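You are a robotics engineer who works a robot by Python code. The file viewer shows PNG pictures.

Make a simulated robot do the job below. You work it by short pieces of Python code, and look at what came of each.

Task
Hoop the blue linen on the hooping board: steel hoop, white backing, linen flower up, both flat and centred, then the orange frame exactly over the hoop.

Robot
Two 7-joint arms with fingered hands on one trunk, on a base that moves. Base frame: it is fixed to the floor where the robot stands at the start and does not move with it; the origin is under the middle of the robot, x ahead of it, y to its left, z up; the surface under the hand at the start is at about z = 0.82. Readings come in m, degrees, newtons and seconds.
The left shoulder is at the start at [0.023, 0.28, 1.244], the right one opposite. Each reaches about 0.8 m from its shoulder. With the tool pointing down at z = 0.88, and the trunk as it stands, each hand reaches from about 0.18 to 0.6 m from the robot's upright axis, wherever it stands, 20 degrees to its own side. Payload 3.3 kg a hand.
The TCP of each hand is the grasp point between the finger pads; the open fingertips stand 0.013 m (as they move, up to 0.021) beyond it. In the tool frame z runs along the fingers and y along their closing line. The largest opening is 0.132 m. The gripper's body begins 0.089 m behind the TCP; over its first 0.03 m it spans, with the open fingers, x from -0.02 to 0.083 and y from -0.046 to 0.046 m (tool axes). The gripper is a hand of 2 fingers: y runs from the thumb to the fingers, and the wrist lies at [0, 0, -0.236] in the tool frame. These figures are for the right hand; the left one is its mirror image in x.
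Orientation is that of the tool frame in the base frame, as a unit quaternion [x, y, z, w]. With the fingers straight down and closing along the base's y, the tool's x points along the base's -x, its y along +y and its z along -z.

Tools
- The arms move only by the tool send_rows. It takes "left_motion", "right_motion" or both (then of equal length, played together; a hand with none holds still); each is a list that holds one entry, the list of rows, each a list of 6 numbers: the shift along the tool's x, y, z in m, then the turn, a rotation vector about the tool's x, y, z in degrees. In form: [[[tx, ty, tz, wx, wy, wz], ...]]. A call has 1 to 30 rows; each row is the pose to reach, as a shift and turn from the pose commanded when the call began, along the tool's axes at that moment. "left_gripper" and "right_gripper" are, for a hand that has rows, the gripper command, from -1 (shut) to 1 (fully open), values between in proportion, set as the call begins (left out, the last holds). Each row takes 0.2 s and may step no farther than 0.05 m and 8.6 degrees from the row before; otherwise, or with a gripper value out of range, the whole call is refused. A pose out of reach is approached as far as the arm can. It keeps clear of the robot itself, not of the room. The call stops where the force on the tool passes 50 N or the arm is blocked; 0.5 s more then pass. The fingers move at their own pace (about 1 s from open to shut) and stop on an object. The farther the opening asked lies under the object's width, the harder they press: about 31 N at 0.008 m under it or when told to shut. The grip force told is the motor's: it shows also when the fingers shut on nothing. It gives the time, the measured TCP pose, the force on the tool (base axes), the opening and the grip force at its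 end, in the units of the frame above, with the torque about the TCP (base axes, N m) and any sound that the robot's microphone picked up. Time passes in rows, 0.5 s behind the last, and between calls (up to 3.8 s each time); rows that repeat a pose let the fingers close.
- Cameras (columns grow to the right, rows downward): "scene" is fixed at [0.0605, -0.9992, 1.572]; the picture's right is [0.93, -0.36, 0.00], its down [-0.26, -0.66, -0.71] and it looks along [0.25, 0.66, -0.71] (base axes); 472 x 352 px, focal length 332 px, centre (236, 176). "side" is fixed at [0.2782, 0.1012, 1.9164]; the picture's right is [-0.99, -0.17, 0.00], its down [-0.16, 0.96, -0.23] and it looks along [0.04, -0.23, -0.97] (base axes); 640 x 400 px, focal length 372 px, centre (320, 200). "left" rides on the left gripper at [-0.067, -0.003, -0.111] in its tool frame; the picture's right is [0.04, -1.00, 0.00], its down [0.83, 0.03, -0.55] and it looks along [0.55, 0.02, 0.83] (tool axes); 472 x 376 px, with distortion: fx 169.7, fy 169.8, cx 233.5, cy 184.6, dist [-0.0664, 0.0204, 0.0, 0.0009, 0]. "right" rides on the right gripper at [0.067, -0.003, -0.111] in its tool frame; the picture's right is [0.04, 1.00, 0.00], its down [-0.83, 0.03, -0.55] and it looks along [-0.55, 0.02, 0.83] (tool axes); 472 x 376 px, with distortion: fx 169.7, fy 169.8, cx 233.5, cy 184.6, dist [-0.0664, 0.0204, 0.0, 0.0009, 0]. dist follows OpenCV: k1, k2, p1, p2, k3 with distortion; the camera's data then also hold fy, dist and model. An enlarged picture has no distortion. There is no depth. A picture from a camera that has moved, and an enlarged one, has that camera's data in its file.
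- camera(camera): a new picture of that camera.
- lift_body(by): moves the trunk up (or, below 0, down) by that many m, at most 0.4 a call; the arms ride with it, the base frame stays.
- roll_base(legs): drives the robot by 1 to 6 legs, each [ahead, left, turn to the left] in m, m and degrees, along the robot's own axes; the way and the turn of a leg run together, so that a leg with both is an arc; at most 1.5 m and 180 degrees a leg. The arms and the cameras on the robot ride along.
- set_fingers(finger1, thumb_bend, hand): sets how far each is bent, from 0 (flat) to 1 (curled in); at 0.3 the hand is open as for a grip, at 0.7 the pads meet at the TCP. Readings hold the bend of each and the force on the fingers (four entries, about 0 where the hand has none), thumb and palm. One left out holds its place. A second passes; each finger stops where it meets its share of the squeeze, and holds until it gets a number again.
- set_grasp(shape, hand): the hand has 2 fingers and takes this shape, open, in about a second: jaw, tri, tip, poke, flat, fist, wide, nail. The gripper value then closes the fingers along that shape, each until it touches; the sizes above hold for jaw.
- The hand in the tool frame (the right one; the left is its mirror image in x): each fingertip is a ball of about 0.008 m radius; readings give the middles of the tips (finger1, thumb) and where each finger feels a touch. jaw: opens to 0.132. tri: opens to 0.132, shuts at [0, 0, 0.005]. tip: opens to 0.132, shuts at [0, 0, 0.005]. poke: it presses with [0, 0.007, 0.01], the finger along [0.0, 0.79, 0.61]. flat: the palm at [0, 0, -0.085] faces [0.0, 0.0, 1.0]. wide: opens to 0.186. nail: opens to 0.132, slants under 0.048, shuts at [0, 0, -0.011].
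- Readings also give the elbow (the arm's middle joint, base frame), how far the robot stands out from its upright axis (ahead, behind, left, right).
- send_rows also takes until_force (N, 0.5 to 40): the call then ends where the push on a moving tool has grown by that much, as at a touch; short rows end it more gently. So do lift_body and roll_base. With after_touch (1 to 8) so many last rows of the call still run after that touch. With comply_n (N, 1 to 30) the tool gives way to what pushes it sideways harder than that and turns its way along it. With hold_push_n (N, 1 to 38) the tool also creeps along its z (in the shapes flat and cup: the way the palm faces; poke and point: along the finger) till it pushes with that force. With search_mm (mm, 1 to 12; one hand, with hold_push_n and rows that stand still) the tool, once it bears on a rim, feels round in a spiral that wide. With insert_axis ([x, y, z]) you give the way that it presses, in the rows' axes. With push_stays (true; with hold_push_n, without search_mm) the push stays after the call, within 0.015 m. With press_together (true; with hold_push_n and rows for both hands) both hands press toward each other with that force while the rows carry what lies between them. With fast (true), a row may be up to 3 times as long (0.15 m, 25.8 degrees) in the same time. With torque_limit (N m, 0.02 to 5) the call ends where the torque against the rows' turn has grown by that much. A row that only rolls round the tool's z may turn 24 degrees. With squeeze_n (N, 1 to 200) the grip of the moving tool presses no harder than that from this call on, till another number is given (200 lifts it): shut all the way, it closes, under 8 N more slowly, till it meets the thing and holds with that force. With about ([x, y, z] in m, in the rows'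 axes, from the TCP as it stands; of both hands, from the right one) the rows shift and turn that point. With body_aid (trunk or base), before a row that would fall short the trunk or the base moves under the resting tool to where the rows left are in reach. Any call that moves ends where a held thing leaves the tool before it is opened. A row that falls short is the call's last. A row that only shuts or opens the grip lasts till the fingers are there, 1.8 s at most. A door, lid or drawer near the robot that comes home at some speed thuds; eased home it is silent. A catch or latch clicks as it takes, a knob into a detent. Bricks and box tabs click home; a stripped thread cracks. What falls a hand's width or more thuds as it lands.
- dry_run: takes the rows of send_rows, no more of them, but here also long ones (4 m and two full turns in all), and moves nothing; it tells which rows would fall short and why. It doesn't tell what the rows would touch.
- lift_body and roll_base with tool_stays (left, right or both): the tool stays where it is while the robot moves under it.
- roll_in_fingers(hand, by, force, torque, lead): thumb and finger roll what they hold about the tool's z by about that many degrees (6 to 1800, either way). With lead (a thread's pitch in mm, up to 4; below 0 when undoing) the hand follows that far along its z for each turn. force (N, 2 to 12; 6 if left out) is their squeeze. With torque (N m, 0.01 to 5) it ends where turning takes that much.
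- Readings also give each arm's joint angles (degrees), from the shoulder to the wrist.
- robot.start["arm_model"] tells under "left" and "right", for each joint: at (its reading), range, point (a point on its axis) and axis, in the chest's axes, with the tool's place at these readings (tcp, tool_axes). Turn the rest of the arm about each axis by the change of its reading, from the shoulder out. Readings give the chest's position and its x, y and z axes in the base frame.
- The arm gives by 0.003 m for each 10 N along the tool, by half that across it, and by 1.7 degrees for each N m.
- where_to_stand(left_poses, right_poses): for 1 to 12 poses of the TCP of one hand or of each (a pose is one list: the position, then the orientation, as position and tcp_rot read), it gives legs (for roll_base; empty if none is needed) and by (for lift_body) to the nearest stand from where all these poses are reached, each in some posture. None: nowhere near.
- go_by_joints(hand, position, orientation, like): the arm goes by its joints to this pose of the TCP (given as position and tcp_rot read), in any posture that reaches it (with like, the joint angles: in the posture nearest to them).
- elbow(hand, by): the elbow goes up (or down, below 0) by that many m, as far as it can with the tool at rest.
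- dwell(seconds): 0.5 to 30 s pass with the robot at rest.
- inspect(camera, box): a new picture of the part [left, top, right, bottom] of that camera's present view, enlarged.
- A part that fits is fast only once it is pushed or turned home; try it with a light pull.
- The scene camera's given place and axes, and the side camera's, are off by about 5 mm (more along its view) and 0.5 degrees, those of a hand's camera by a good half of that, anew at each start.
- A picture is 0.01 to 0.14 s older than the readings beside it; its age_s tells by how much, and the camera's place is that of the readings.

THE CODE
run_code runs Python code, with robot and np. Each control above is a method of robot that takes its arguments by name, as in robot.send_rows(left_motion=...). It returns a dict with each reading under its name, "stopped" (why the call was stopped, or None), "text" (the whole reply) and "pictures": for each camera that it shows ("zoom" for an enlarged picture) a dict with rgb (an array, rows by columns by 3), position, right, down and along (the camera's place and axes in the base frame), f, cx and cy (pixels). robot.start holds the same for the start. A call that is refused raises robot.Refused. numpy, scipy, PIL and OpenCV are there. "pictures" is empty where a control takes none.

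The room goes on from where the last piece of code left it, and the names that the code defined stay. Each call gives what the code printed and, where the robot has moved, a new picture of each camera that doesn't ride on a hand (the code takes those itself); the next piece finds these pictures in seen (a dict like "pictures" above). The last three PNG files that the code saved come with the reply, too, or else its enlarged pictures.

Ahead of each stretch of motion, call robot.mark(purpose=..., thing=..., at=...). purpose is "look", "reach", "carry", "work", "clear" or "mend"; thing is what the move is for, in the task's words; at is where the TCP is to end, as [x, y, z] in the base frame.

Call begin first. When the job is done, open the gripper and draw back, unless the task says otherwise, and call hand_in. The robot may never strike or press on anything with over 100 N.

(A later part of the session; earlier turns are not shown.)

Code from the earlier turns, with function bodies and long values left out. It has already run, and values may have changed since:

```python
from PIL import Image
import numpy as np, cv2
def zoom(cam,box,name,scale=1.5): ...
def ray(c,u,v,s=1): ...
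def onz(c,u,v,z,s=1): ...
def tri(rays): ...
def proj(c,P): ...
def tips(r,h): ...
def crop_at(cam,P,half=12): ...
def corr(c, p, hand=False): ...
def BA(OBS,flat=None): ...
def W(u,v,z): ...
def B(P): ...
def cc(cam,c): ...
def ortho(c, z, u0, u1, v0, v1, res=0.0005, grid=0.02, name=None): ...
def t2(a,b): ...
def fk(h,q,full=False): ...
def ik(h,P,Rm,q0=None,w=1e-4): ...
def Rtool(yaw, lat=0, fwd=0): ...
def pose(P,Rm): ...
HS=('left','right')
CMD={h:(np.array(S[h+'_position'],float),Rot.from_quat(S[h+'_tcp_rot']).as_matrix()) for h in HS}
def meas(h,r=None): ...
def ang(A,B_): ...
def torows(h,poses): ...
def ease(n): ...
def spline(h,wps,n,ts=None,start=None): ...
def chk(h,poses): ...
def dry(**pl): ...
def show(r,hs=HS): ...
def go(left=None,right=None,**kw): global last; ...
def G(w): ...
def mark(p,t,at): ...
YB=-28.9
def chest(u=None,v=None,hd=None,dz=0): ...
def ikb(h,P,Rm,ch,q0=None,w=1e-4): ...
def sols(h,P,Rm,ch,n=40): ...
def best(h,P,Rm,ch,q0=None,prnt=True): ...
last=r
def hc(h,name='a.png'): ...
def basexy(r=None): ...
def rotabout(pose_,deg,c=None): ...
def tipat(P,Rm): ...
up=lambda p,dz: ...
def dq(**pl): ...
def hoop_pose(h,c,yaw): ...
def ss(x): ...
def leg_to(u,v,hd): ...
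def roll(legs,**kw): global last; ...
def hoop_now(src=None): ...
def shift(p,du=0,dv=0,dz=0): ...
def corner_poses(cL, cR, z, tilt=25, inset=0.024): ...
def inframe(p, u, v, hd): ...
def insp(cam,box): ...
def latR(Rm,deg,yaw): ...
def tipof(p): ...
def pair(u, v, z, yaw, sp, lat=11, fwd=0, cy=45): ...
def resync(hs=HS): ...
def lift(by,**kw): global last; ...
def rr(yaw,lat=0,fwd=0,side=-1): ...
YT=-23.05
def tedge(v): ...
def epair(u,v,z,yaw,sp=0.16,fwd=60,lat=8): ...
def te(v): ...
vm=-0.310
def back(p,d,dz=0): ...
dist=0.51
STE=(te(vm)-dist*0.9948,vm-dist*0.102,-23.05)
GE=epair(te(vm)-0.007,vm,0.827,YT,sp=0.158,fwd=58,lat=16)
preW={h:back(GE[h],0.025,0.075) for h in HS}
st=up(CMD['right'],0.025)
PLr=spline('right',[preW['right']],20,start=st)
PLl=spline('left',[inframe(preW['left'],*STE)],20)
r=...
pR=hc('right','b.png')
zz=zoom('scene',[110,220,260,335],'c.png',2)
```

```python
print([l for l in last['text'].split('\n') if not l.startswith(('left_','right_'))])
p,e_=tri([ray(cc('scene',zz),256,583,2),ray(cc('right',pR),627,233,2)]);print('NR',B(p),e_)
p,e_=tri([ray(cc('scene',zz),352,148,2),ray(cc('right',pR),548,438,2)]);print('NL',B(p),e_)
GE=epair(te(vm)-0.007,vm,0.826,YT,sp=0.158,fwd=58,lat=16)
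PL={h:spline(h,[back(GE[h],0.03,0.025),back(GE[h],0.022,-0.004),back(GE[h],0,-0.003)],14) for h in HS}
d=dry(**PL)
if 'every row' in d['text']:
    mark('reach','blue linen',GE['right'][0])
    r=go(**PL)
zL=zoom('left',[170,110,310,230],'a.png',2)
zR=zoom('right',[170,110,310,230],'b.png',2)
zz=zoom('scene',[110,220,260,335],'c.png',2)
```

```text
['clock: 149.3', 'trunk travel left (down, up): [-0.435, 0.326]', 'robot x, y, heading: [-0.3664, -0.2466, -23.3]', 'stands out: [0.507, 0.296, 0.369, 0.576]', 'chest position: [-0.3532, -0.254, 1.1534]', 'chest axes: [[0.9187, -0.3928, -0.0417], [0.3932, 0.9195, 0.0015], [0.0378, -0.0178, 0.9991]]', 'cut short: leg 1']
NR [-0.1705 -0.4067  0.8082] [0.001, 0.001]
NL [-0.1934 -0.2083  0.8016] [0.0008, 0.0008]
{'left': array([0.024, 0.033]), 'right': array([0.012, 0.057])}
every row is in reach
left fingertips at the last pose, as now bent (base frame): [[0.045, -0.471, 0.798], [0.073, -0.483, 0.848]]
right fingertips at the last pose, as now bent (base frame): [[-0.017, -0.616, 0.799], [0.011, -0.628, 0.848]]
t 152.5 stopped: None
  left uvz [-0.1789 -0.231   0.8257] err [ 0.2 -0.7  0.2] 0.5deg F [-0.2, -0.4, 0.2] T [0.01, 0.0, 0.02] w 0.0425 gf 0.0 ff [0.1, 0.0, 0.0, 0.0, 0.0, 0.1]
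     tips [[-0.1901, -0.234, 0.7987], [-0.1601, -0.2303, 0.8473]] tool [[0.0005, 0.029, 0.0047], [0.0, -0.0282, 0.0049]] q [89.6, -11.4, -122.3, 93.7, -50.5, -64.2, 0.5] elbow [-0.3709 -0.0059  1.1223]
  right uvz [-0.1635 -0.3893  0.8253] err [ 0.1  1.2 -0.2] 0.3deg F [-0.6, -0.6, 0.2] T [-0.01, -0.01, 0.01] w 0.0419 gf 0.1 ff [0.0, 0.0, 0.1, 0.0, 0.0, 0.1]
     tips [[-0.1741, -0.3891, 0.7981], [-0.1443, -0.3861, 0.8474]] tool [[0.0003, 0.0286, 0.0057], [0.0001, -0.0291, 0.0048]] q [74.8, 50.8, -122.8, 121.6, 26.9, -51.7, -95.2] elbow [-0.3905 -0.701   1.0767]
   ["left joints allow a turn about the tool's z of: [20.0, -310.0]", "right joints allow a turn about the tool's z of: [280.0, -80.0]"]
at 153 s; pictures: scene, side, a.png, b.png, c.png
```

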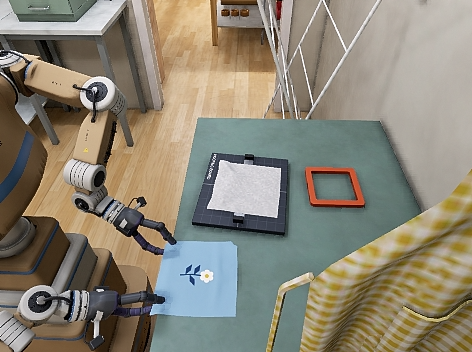

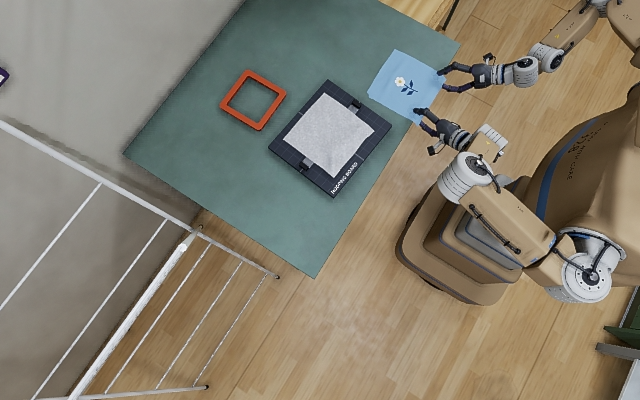

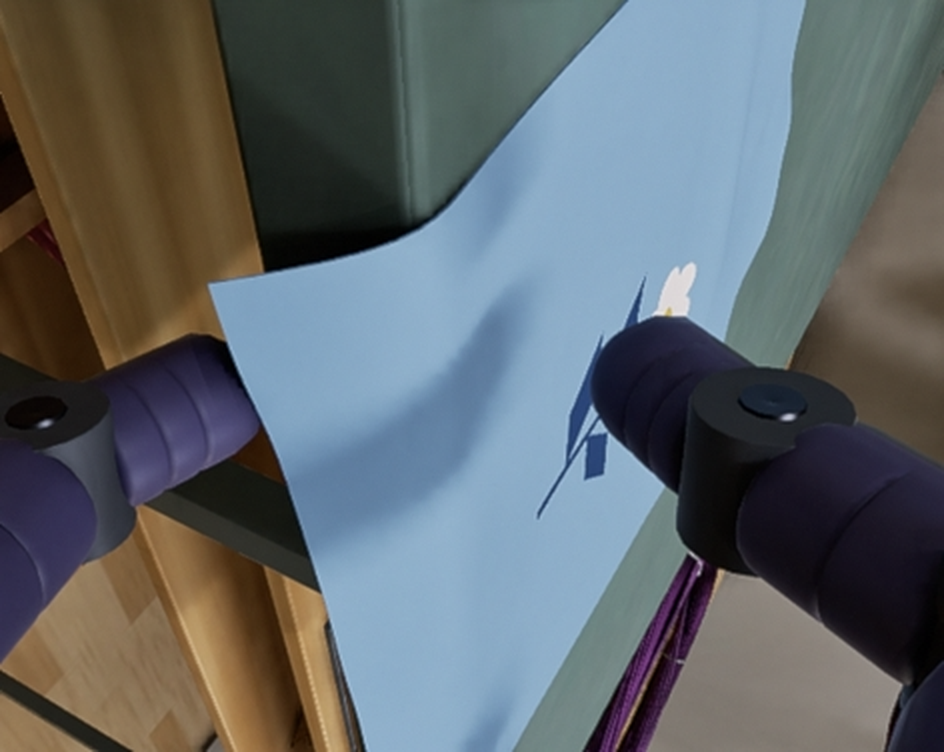

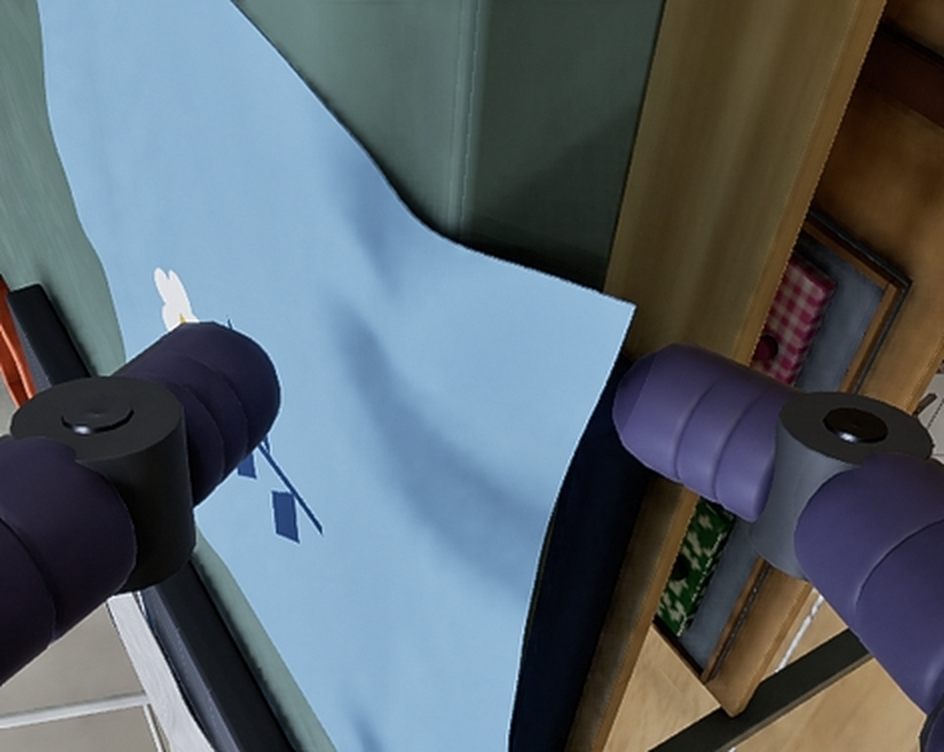

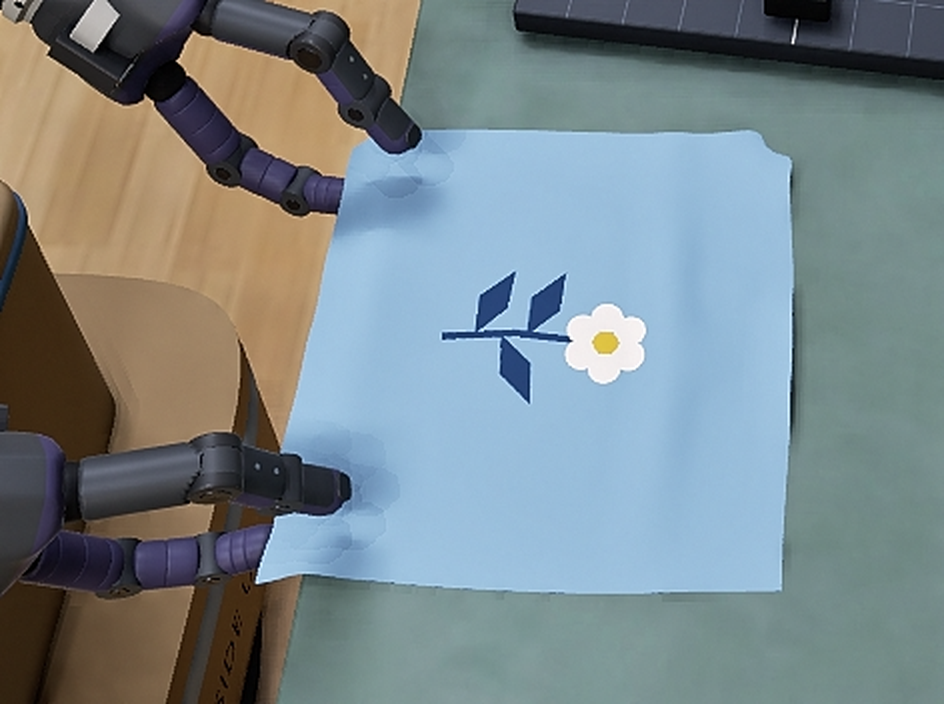

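```python
A={h:CMD[h] for h in HS}
PL={h:[back(A[h],-dx,dz) for dx,dz in [(0.005,-0.001),(0.009,0.0),(0.009,0.005),(0.008,0.010),(0.006,0.015)]] for h in HS}
mark('reach','blue linen',PL['right'][-1][0])
r=go(**PL)
zL=zoom('left',[170,110,310,230],'a.png',2)
zR=zoom('right',[170,110,310,230],'b.png',2)
zz=zoom('scene',[110,220,260,335],'c.png',2)
```

```text
t 153.9 stopped: None
  left uvz [-0.1725 -0.2299  0.8411] err [ 0.7 -0.5  0.6] 0.5deg F [-0.6, 0.3, 0.0] T [0.02, 0.01, 0.01] w 0.0425 gf 0.0 ff [0.0, 0.1, 0.0, 0.0, 0.1, 0.0]
     tips [[-0.1837, -0.2328, 0.8141], [-0.1537, -0.2294, 0.8627]] tool [[0.0005, 0.029, 0.0047], [0.0, -0.0282, 0.0049]] q [89.2, -8.7, -118.4, 94.4, -50.3, -64.4, -4.3] elbow [-0.3658  0.0067  1.125 ]
  right uvz [-0.1564 -0.3899  0.8411] err [ 0.5 -0.4  0.6] 0.4deg F [-0.3, 0.5, -0.6] T [0.01, -0.02, 0.02] w 0.0419 gf 0.1 ff [0.0, 0.0, 0.0, 0.0, 0.0, 0.1]
     tips [[-0.167, -0.3898, 0.8139], [-0.1373, -0.3866, 0.8633]] tool [[0.0003, 0.0286, 0.0057], [0.0001, -0.0291, 0.0048]] q [77.4, 51.7, -121.1, 122.6, 20.6, -52.3, -90.6] elbow [-0.3881 -0.7034  1.0864]
   ["left joints allow a turn about the tool's z of: [30.0, -290.0]", "right joints allow a turn about the tool's z of: [280.0, -90.0]"]
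at 154 s; pictures: scene, side, a.png, b.png, c.png
```

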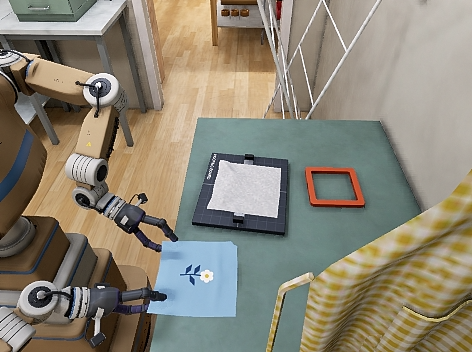

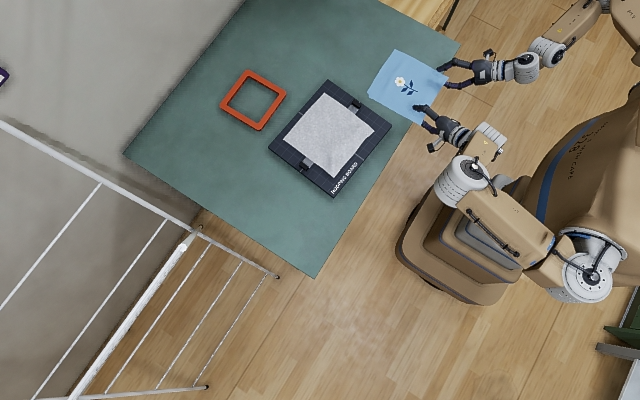

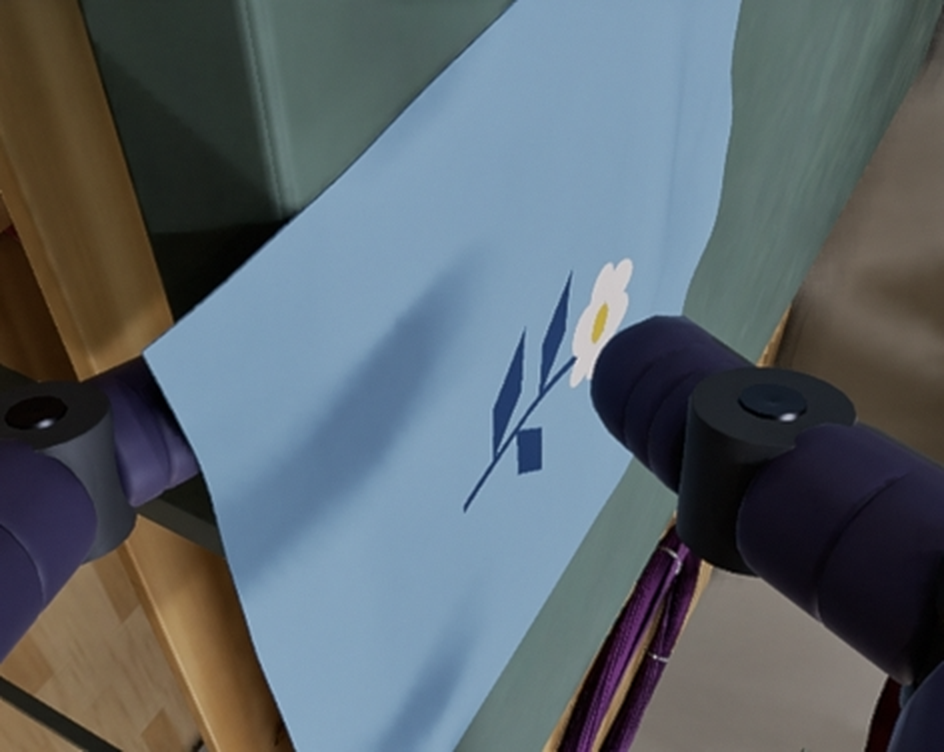

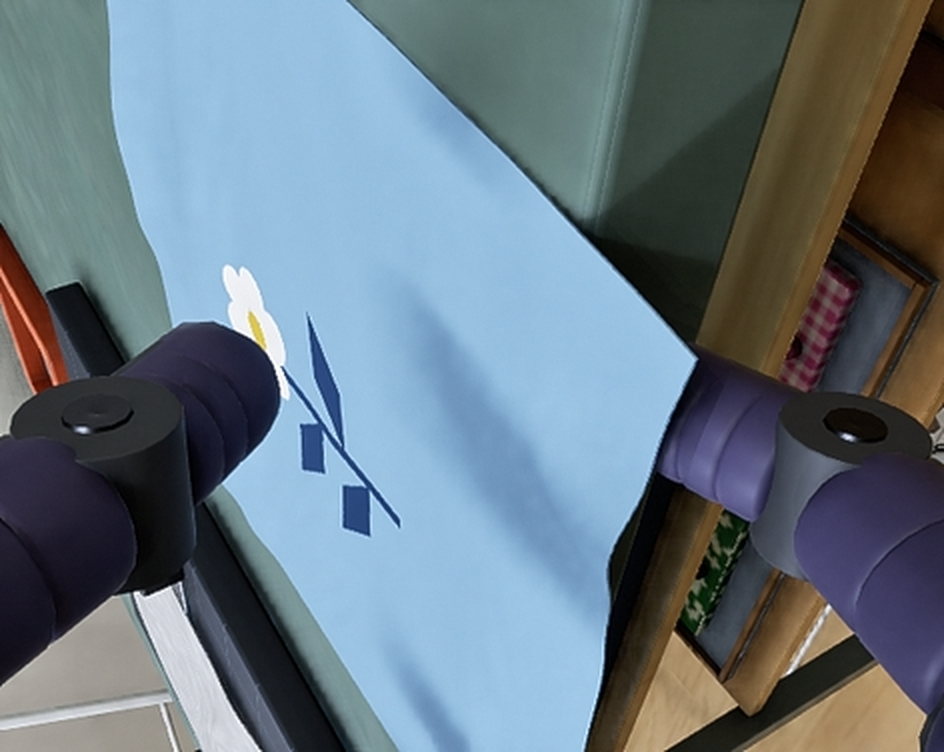

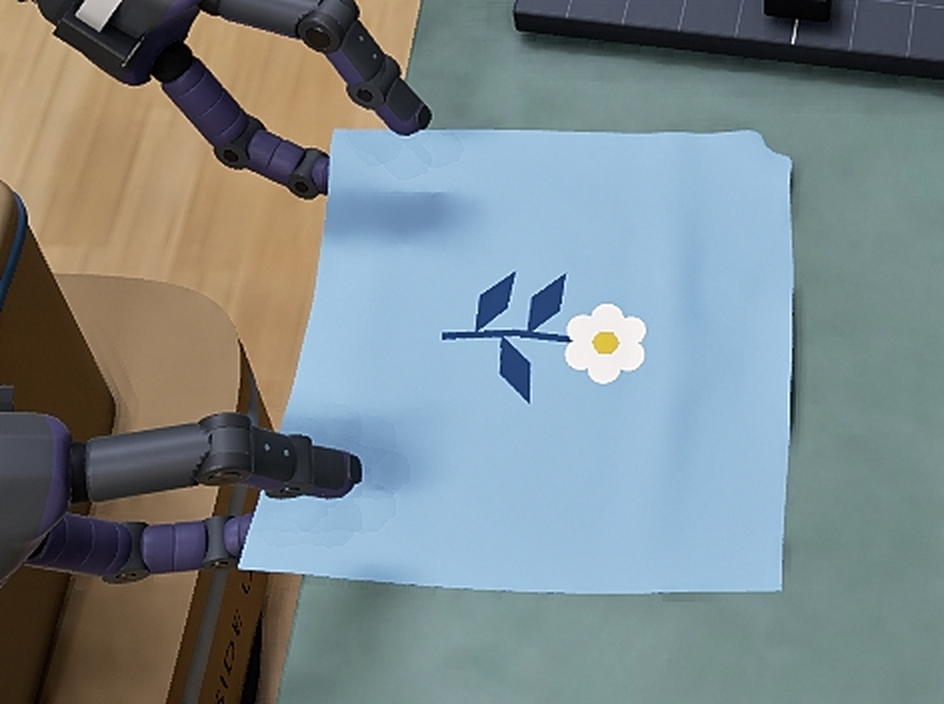

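```python
pl=hc('left',None);pr=hc('right',None)
im=np.concatenate([pl['rgb'],pr['rgb']],1);Image.fromarray(im).resize((1888,752),Image.LANCZOS).save('a.png')
z=zoom('scene',[215,190,375,310],'b.png')
z2=zoom('side',[330,60,470,180],'c.png')
for h in HS: print(h,B(CMD[h][0]),B(meas(h)[0]),[B(t) for t in tips(last,h)] if tips(last,h) is not None else None)
```

```text
left [-0.1734 -0.2298  0.8405] [-0.1725 -0.2299  0.8411] [array([-0.1837, -0.2328,  0.8141]), array([-0.1537, -0.2294,  0.8627])]
right [-0.1571 -0.3898  0.8405] [-0.1564 -0.3899  0.8411] [array([-0.167 , -0.3898,  0.8139]), array([-0.1373, -0.3866,  0.8633])]
at 154 s; pictures: a.png, b.png, c.png
```

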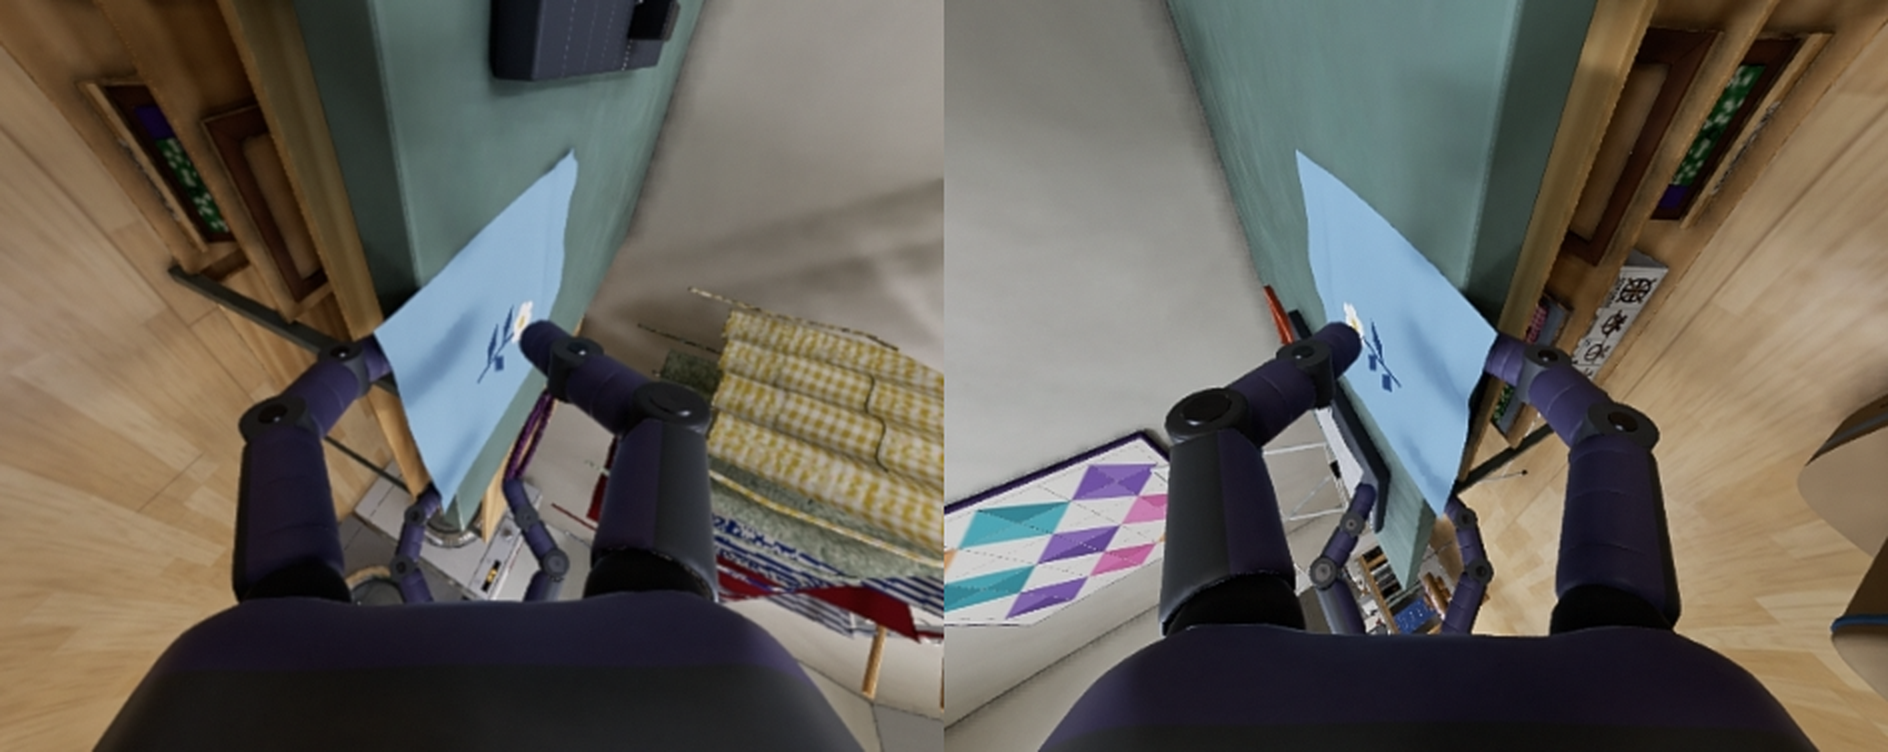

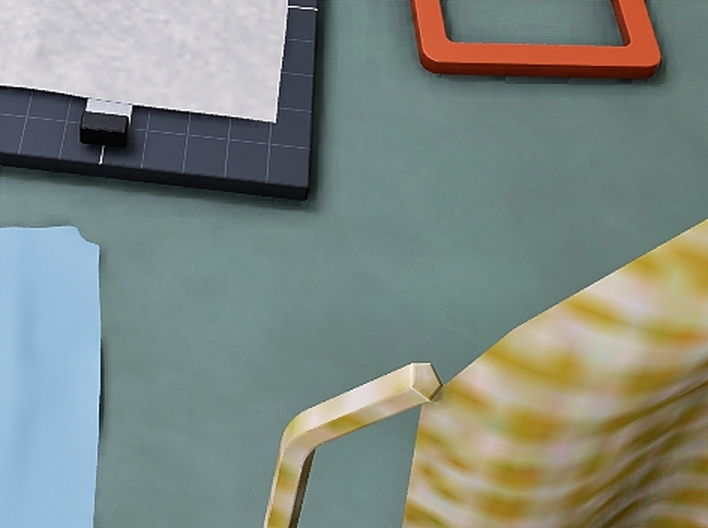

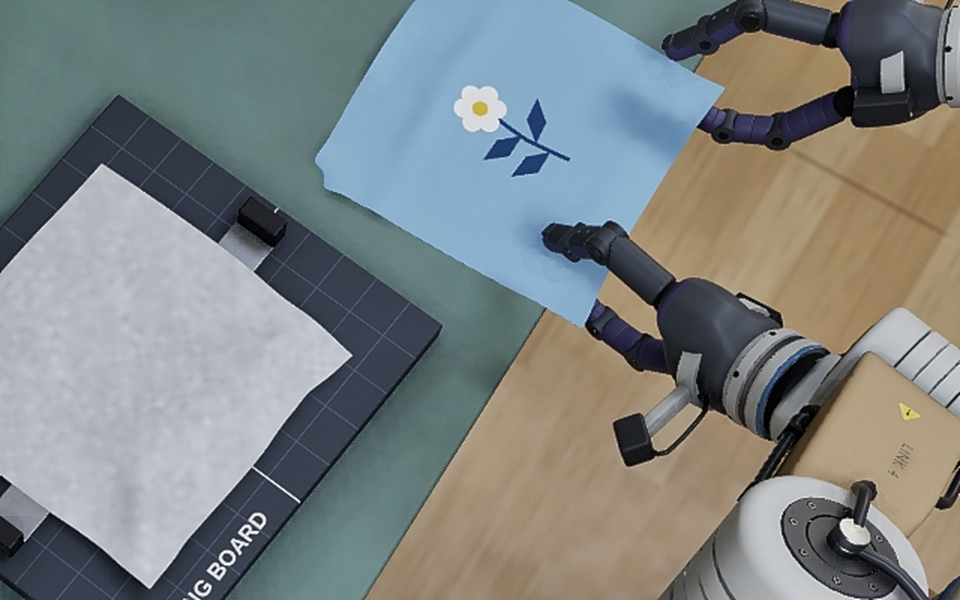

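```python
print(te(-0.23),te(-0.39))
tg={h:back(CMD[h],0.003,-0.003) for h in HS}
mark('reach','blue linen',tg['left'][0])
pl={h:spline(h,[tg[h]],5)+[tg[h]]*6 for h in HS}
r=go(**pl,left_gripper=-1,right_gripper=-1,squeeze_n=14)
for h in HS: print(h,r[h+'_finger forces'],r[h+'_fingertips'])
pl=hc('left',None);pr=hc('right',None)
im=np.concatenate([pl['rgb'],pr['rgb']],1);Image.fromarray(im).resize((1888,752),Image.LANCZOS).save('a.png')
z2=zoom('side',[360,40,500,160],'c.png')
```

```text
-0.16834912 -0.15196511999999998
t 159.0 stopped: None
  left uvz [-0.176  -0.2305  0.837 ] err [ 0.2 -0.5 -0.5] 0.5deg F [0.1, 0.2, 0.6] T [0.0, 0.0, 0.01] w 0.0011 gf 10.0 ff [0.0, 0.0, 0.0, 0.0, 0.0, 0.0]
     tips [[-0.1795, -0.2325, 0.8225], [-0.1728, -0.2309, 0.8346]] tool [[0.0004, 0.0143, 0.0047], [-0.0004, 0.0004, 0.004]] q [88.6, -8.8, -118.5, 94.5, -50.5, -65.1, -4.1] elbow [-0.367   0.0037  1.1184]
  right uvz [-0.1606 -0.3907  0.8381] err [-0.8 -0.3  0.6] 0.3deg F [0.2, 0.6, 0.1] T [0.02, -0.05, 0.02] w 0.0025 gf 13.8 ff [0.0, 0.1, 0.0, 0.0, 0.0, 0.0]
     tips [[-0.1647, -0.3902, 0.8254], [-0.156, -0.3889, 0.8376]] tool [[0.0001, 0.0129, 0.0035], [-0.0001, -0.0021, 0.0045]] q [76.6, 51.7, -121.4, 122.7, 22.4, -52.3, -92.2] elbow [-0.3888 -0.7034  1.0812]
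   ["left joints allow a turn about the tool's z of: [30.0, -300.0]", "right joints allow a turn about the tool's z of: [280.0, -90.0]"]
left [0.0, 0.0, 0.0, 0.0, 0.0, 0.0] [[0.0004, 0.0143, 0.0047], [-0.0004, 0.0004, 0.004]]
right [0.0, 0.1, 0.0, 0.0, 0.0, 0.0] [[0.0001, 0.0129, 0.0035], [-0.0001, -0.0021, 0.0045]]
at 159 s; pictures: scene, side, a.png, c.png
```

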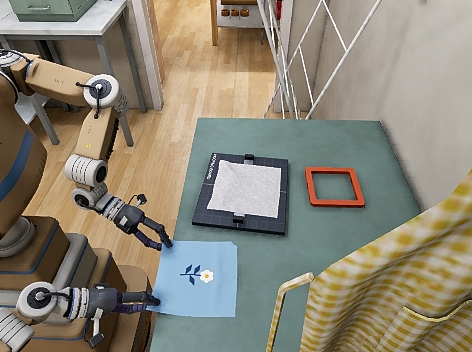

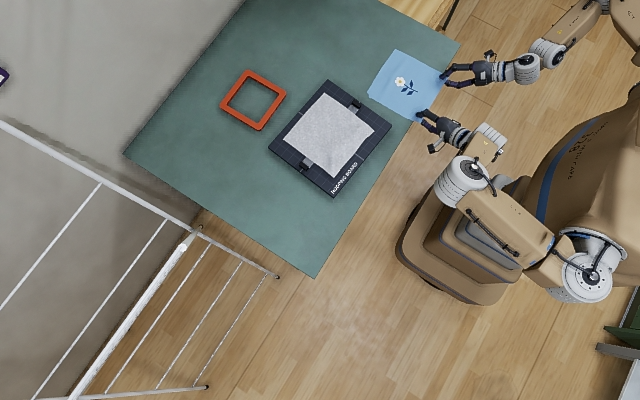

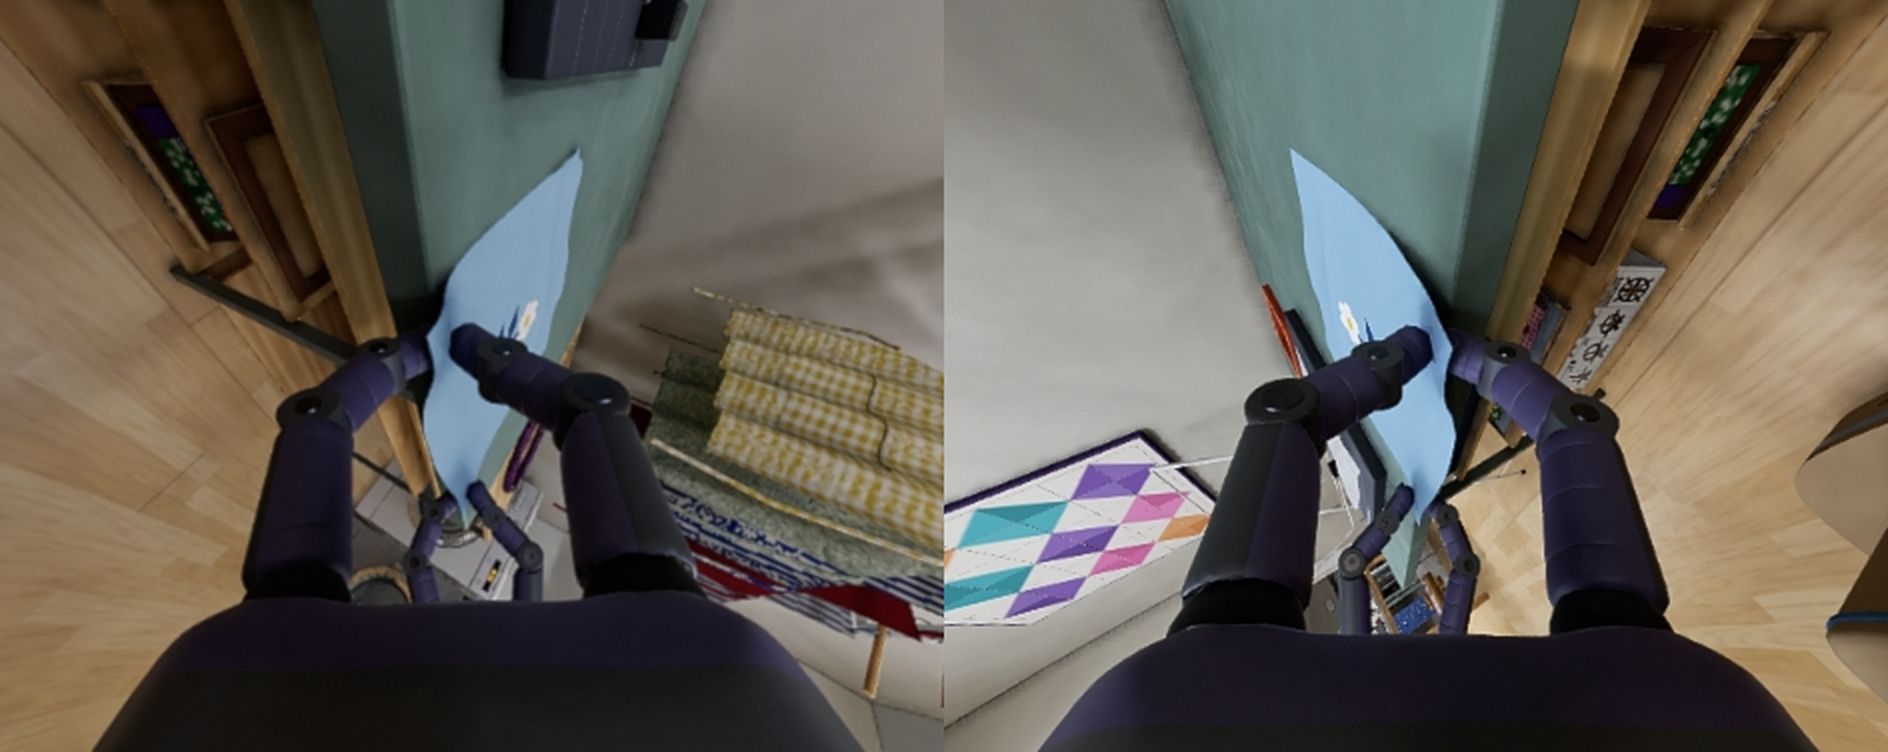

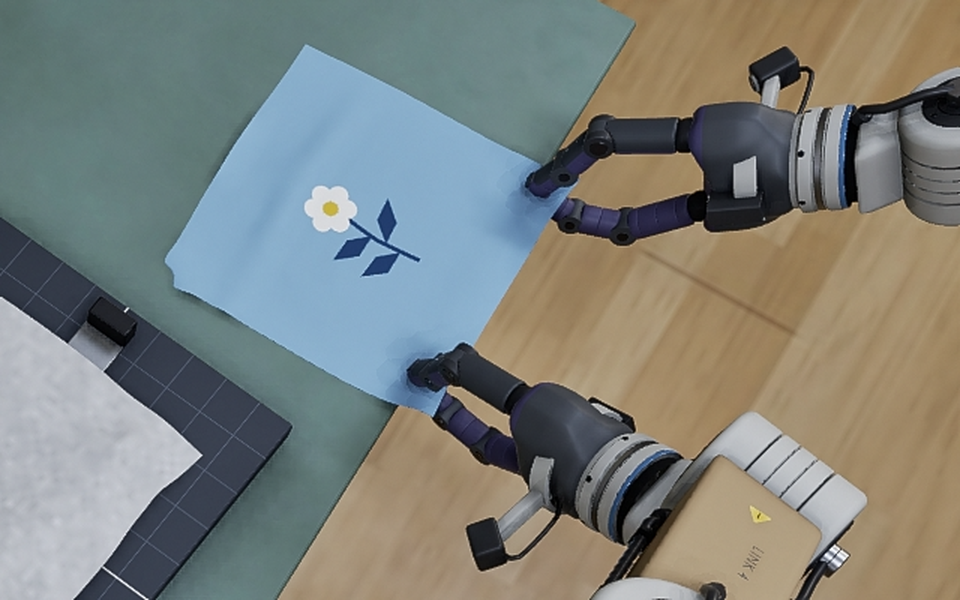

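```python
c=cc('side',z2)
im=ortho(c,0.826,-0.22,0.06,-0.45,-0.17,res=0.0004,name='a.png')
for bu,dz in [(-0.46,0),(-0.52,0),(-0.46,0.06),(-0.52,0.06),(-0.52,-0.04)]:
    ch=chest(bu,0,YB,dz)
    print('base',bu,dz)
    for (u,z,f) in [(0.115,1.05,45),(0.03,0.95,42),(-0.087,0.862,40),(-0.14,0.90,40)]:
        e=epair(u,0,z,YB,0.16,f,14)
        for h in HS: print('  ',u,z,h,best(h,*e[h],ch,q0=last[h+'_joint angles']))
```

```text
base -0.46 0
   0.115 1.05 left [ 108   17 -109   94  -49  -24  -21] e=0mm m=34 el=[0.29 0.34 0.08]
   0.115 1.05 right [ 98  20 -94  93 -58 -30 -29] e=0mm m=25 el=[ 0.3  -0.35  0.04]
   0.03 0.95 left [  98   17 -113  110  -50  -42  -11] e=0mm m=33 el=[0.3  0.34 0.03]
   0.03 0.95 right [ 85  23 -97 109 -59 -46 -20] e=0mm m=24 el=[ 0.29 -0.37 -0.02]
   -0.087 0.862 left [  85    7 -122  121  -63  -64   14] e=0mm m=21 el=[ 0.31  0.29 -0.04]
   -0.087 0.862 right [ 32  28 -66 123 -38 -78 -72] e=0mm m=21 el=[ 0.17 -0.39 -0.22]
   -0.14 0.9 left [ 101  -22 -135  135  -83  -55   73] e=6mm m=1 el=[0.28 0.15 0.03]
   -0.14 0.9 right [  59   28 -114  137   26  -91  -94] e=0mm m=7 el=[ 0.24 -0.39 -0.15]
base -0.52 0
   0.115 1.05 left [ 103   12 -107   74  -45  -16  -34] e=0mm m=35 el=[0.3  0.32 0.06]
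   0.115 1.05 right [ 96  15 -93  73 -52 -23 -44] e=0mm m=32 el=[ 0.3  -0.33  0.03]
   0.03 0.95 left [  98   16 -116   95  -40  -32  -23] e=0mm m=31 el=[0.3  0.33 0.03]
   0.03 0.95 right [ 81  22 -91  94 -52 -40 -39] e=0mm m=32 el=[ 0.29 -0.36 -0.04]
   -0.087 0.862 left [  82   17 -116  111  -42  -56  -18] e=0mm m=30 el=[ 0.3   0.34 -0.05]
   -0.087 0.862 right [ 55  27 -82 111 -47 -64 -48] e=0mm m=32 el=[ 0.24 -0.39 -0.15]
   -0.14 0.9 left [  97    1 -126  126  -65  -56   28] e=0mm m=18 el=[0.31 0.26 0.02]
   -0.14 0.9 right [  12   18  -44  128  -19  -85 -116] e=0mm m=15 el=[ 0.1  -0.35 -0.27]
base -0.46 0.06
   0.115 1.05 left [ 100   16 -112   92  -42  -30  -26] e=0mm m=35 el=[0.3  0.34 0.04]
   0.115 1.05 right [ 89  21 -95  92 -51 -36 -37] e=0mm m=33 el=[ 0.3  -0.36 -0.01]
   0.03 0.95 left [  86   18 -114  104  -39  -47  -25] e=0mm m=32 el=[ 0.3   0.35 -0.03]
   0.03 0.95 right [ 66  26 -86 104 -46 -55 -47] e=0mm m=37 el=[ 0.27 -0.38 -0.11]
   -0.087 0.862 left [  75   14 -128  112  -24  -67  -25] e=0mm m=18 el=[ 0.29  0.33 -0.09]
   -0.087 0.862 right [  54   28 -110  113    1  -69  -73] e=0mm m=30 el=[ 0.23 -0.39 -0.16]
   -0.14 0.9 left [  86  -21 -142  123  -83  -64   67] e=0mm m=1 el=[ 0.28  0.16 -0.04]
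   -0.14 0.9 right [  59   27 -113  127  -12  -82  -57] e=0mm m=16 el=[ 0.24 -0.39 -0.15]
base -0.52 0.06
   0.115 1.05 left [  97   12 -111   73  -38  -20  -37] e=0mm m=34 el=[0.31 0.31 0.03]
   0.115 1.05 right [ 87  16 -92  72 -45 -28 -51] e=0mm m=38 el=[ 0.3  -0.33 -0.01]
   0.03 0.95 left [  88   15 -116   89  -32  -36  -33] e=0mm m=30 el=[ 0.3   0.33 -0.02]
   0.03 0.95 right [ 76  21 -97  89 -37 -41 -48] e=0mm m=44 el=[ 0.29 -0.36 -0.07]
   -0.087 0.862 left [  75   17 -123  102  -21  -56  -36] e=0mm m=23 el=[ 0.29  0.34 -0.09]
   -0.087 0.862 right [  56   27 -100  103  -16  -59  -64] e=0mm m=41 el=[ 0.24 -0.39 -0.15]
   -0.14 0.9 left [  77   15 -118  117  -47  -66  -11] e=0mm m=27 el=[ 0.29  0.33 -0.08]
   -0.14 0.9 right [ 50  30 -90 118 -28 -72 -61] e=0mm m=25 el=[ 0.22 -0.4  -0.17]
base -0.52 -0.04
   0.115 1.05 left [103  13 -95  72 -55 -18 -40] e=0mm m=29 el=[0.3  0.32 0.06]
   0.115 1.05 right [100  15 -89  72 -57 -21 -44] e=0mm m=26 el=[ 0.3  -0.33  0.05]
   0.03 0.95 left [ 103   16 -113   97  -46  -28  -19] e=0mm m=33 el=[0.3  0.34 0.06]
   0.03 0.95 right [ 91  21 -95  96 -56 -35 -30] e=0mm m=28 el=[ 0.3  -0.36  0.  ]
   -0.087 0.862 left [  90   15 -115  116  -54  -52   -4] e=0mm m=28 el=[ 0.3   0.33 -0.01]
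   -0.087 0.862 right [  79   22 -100  116  -62  -56  -13] e=0mm m=22 el=[ 0.29 -0.36 -0.06]
   -0.14 0.9 left [ 108   -2 -126  131  -65  -49   36] e=0mm m=12 el=[0.3  0.25 0.08]
   -0.14 0.9 right [  34   25  -76  133   38  -95 -141] e=0mm m=11 el=[ 0.18 -0.38 -0.22]
at 159 s; pictures: a.png
```

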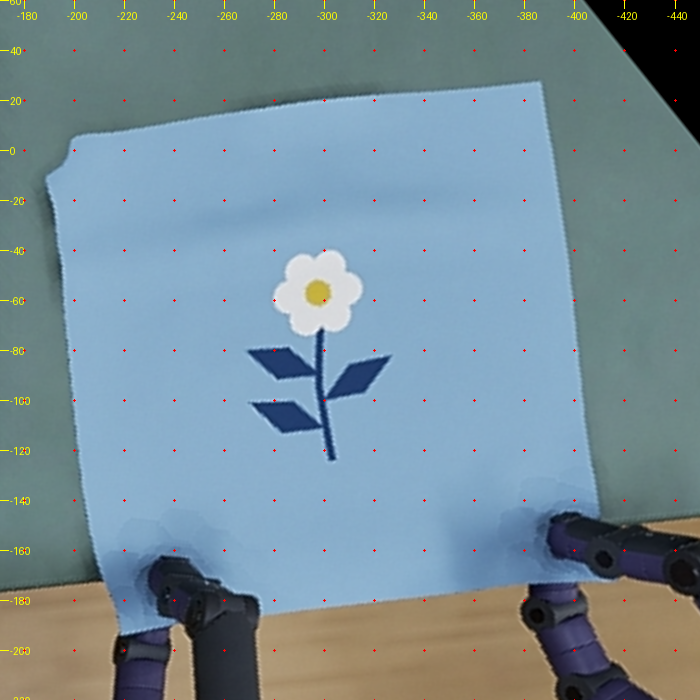

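```python
mid=(tipof(CMD['left'])+tipof(CMD['right']))/2; print(B(mid), np.linalg.norm(tipof(CMD['left'])-tipof(CMD['right'])))
def rel(e,bu,bv,hd): return {h:inframe(e[h],bu,bv,hd) for h in HS}
for bu in [-0.54,-0.58,-0.62]:
    ws=[rel(epair(u,0,z,YB,0.158,f,16),bu,0,YB) for (u,z,f) in [(0.0,1.06,55),(0.115,1.05,50),(0.03,0.95,45),(-0.087,0.862,42),(-0.14,0.88,42)]]
    print(bu,dq(**{h:[w[h] for w in ws] for h in HS}))
```

```text
[-0.1642 -0.3097  0.835 ] 0.158
-0.54 every row is in reach
-0.58 every row is in reach
-0.62 every row is in reach
at 159 s; pictures: scene, side
```

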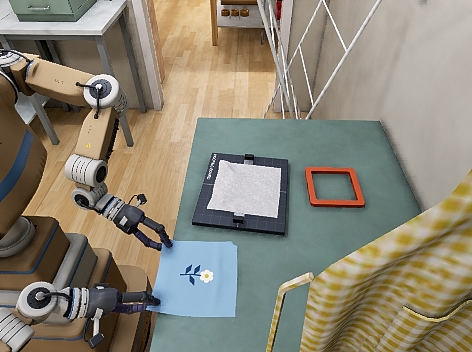

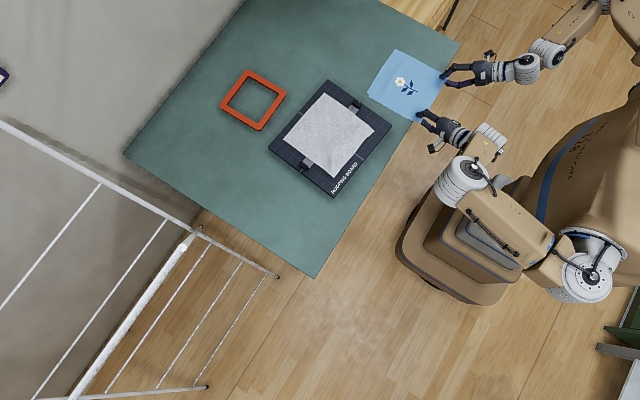

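```python
w1=epair(-0.162,-0.3095,0.865,YT,0.158,58,16)
w2=epair(-0.125,-0.305,0.97,YT,0.158,54,16)
w3=epair(-0.07,-0.297,1.07,YT,0.158,50,16)
pl={h:spline(h,[w1[h],w2[h],w3[h]],14) for h in HS}
print(dq(**pl))
mark('carry','blue linen',w3['left'][0])
r=go(**pl)
pl=hc('left',None);pr=hc('right',None)
im=np.concatenate([pl['rgb'],pr['rgb']],1);Image.fromarray(im).resize((1888,752),Image.LANCZOS).save('a.png')
z2=zoom('scene',[120,160,300,310],'c.png')
```

```text
every row is in reach
t 162.8 stopped: None
  left uvz [-0.0818 -0.2176  1.0737] err [-0.  -0.2  0.6] 0.3deg F [0.1, 0.4, 0.4] T [-0.01, 0.02, -0.01] w 0.0001 gf 13.5 ff [0.0, 0.0, 0.0, 0.0, 0.0, 0.0]
     tips [[-0.0873, -0.2199, 1.0599], [-0.0789, -0.2181, 1.0709]] tool [[0.0004, 0.0143, 0.0047], [-0.0004, 0.0004, 0.004]] q [111.3, -1.9, -87.7, 76.0, -67.8, -26.3, -22.2] elbow [-0.3792  0.0348  1.2512]
  right uvz [-0.0646 -0.3772  1.073 ] err [ 0.8 -0.3 -0.1] 0.4deg F [-0.5, -0.7, -0.1] T [0.0, -0.02, 0.0] w 0.0025 gf 13.8 ff [0.0, 0.0, 0.1, 0.0, 0.0, 0.1]
     tips [[-0.0703, -0.377, 1.0609], [-0.0601, -0.3754, 1.0719]] tool [[0.0001, 0.0129, 0.0035], [-0.0001, -0.0021, 0.0045]] q [121.6, 41.8, -104.6, 106.2, -51.7, -14.4, -33.4] elbow [-0.3744 -0.6601  1.2639]
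   ["left joints allow a turn about the tool's z of: [180.0, -220.0]", "right joints allow a turn about the tool's z of: [210.0, -150.0]"]
at 163 s; pictures: scene, side, a.png, c.png
```

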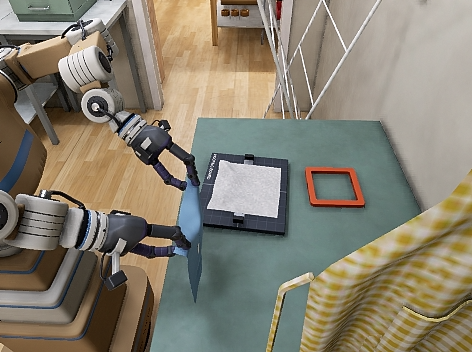

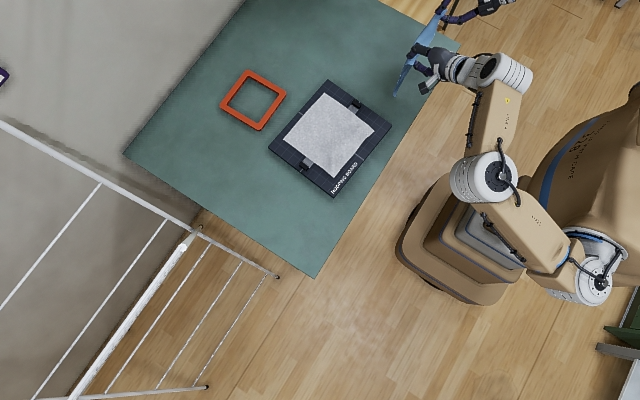

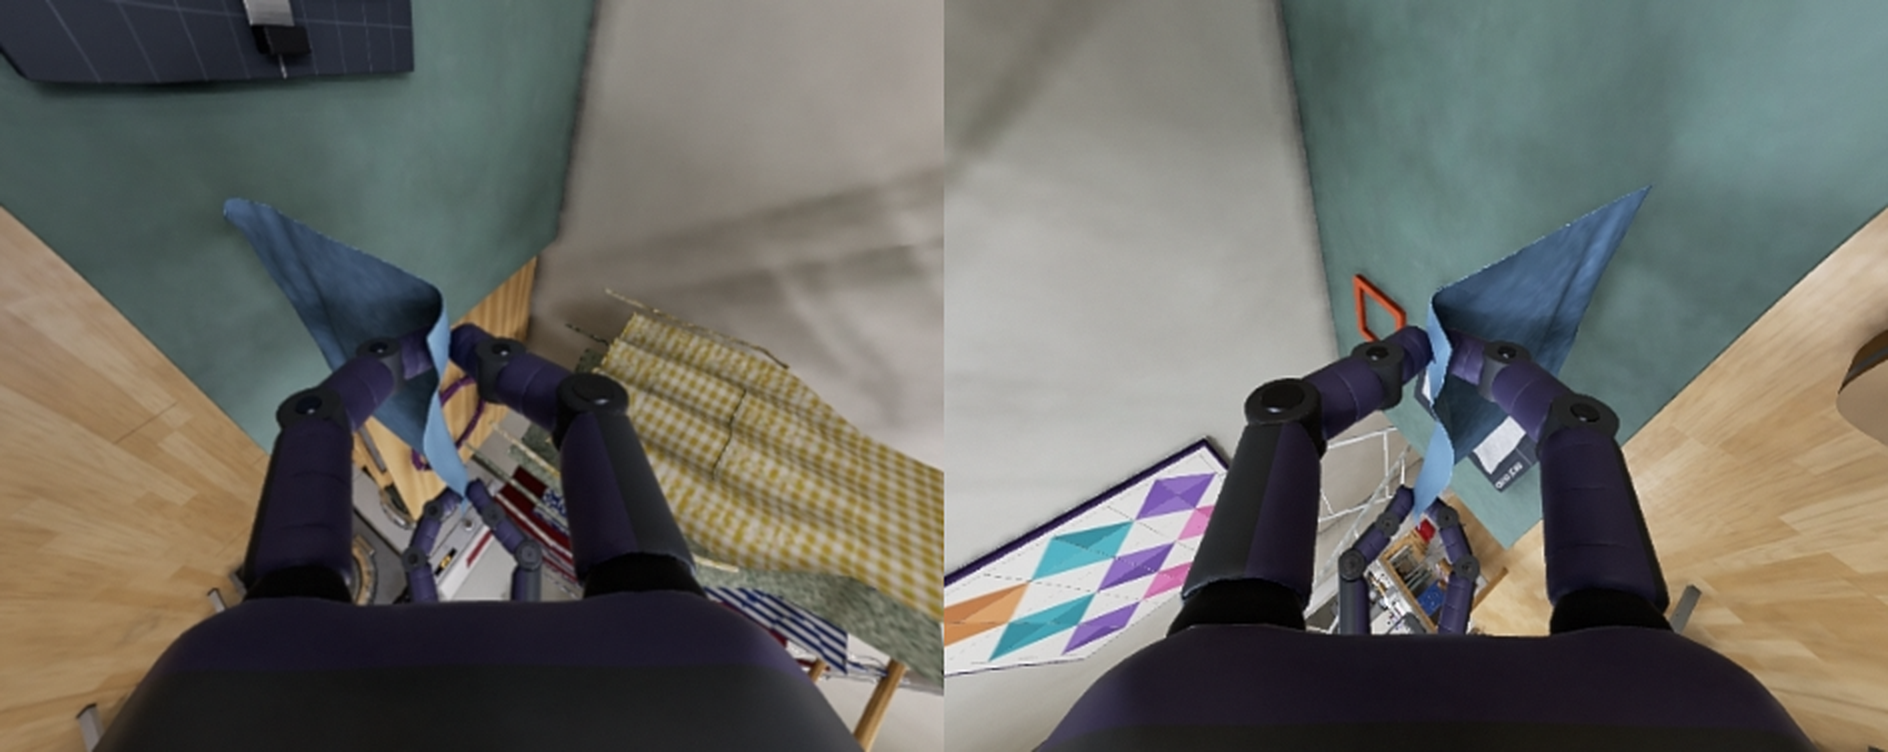

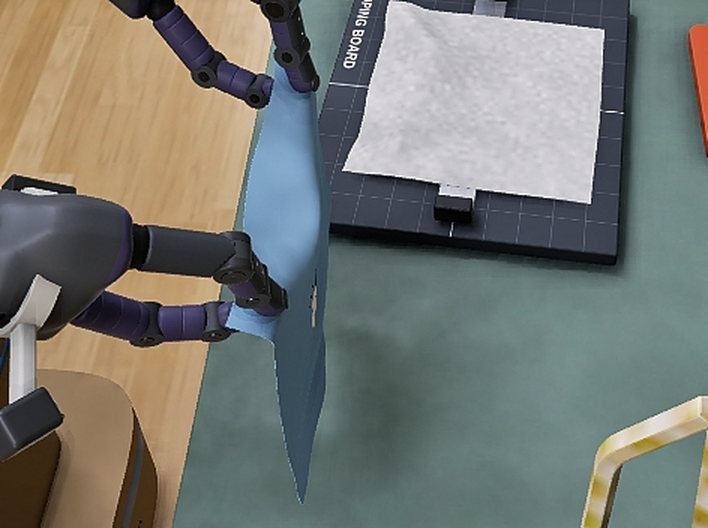

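```python
za=zoom('left',[90,80,170,144],'a.png')
zb=zoom('side',[375,55,445,105],'b.png')
zc=zoom('right',[360,70,460,150],'c.png')
```

```text
at 163 s; pictures: a.png, b.png, c.png
```

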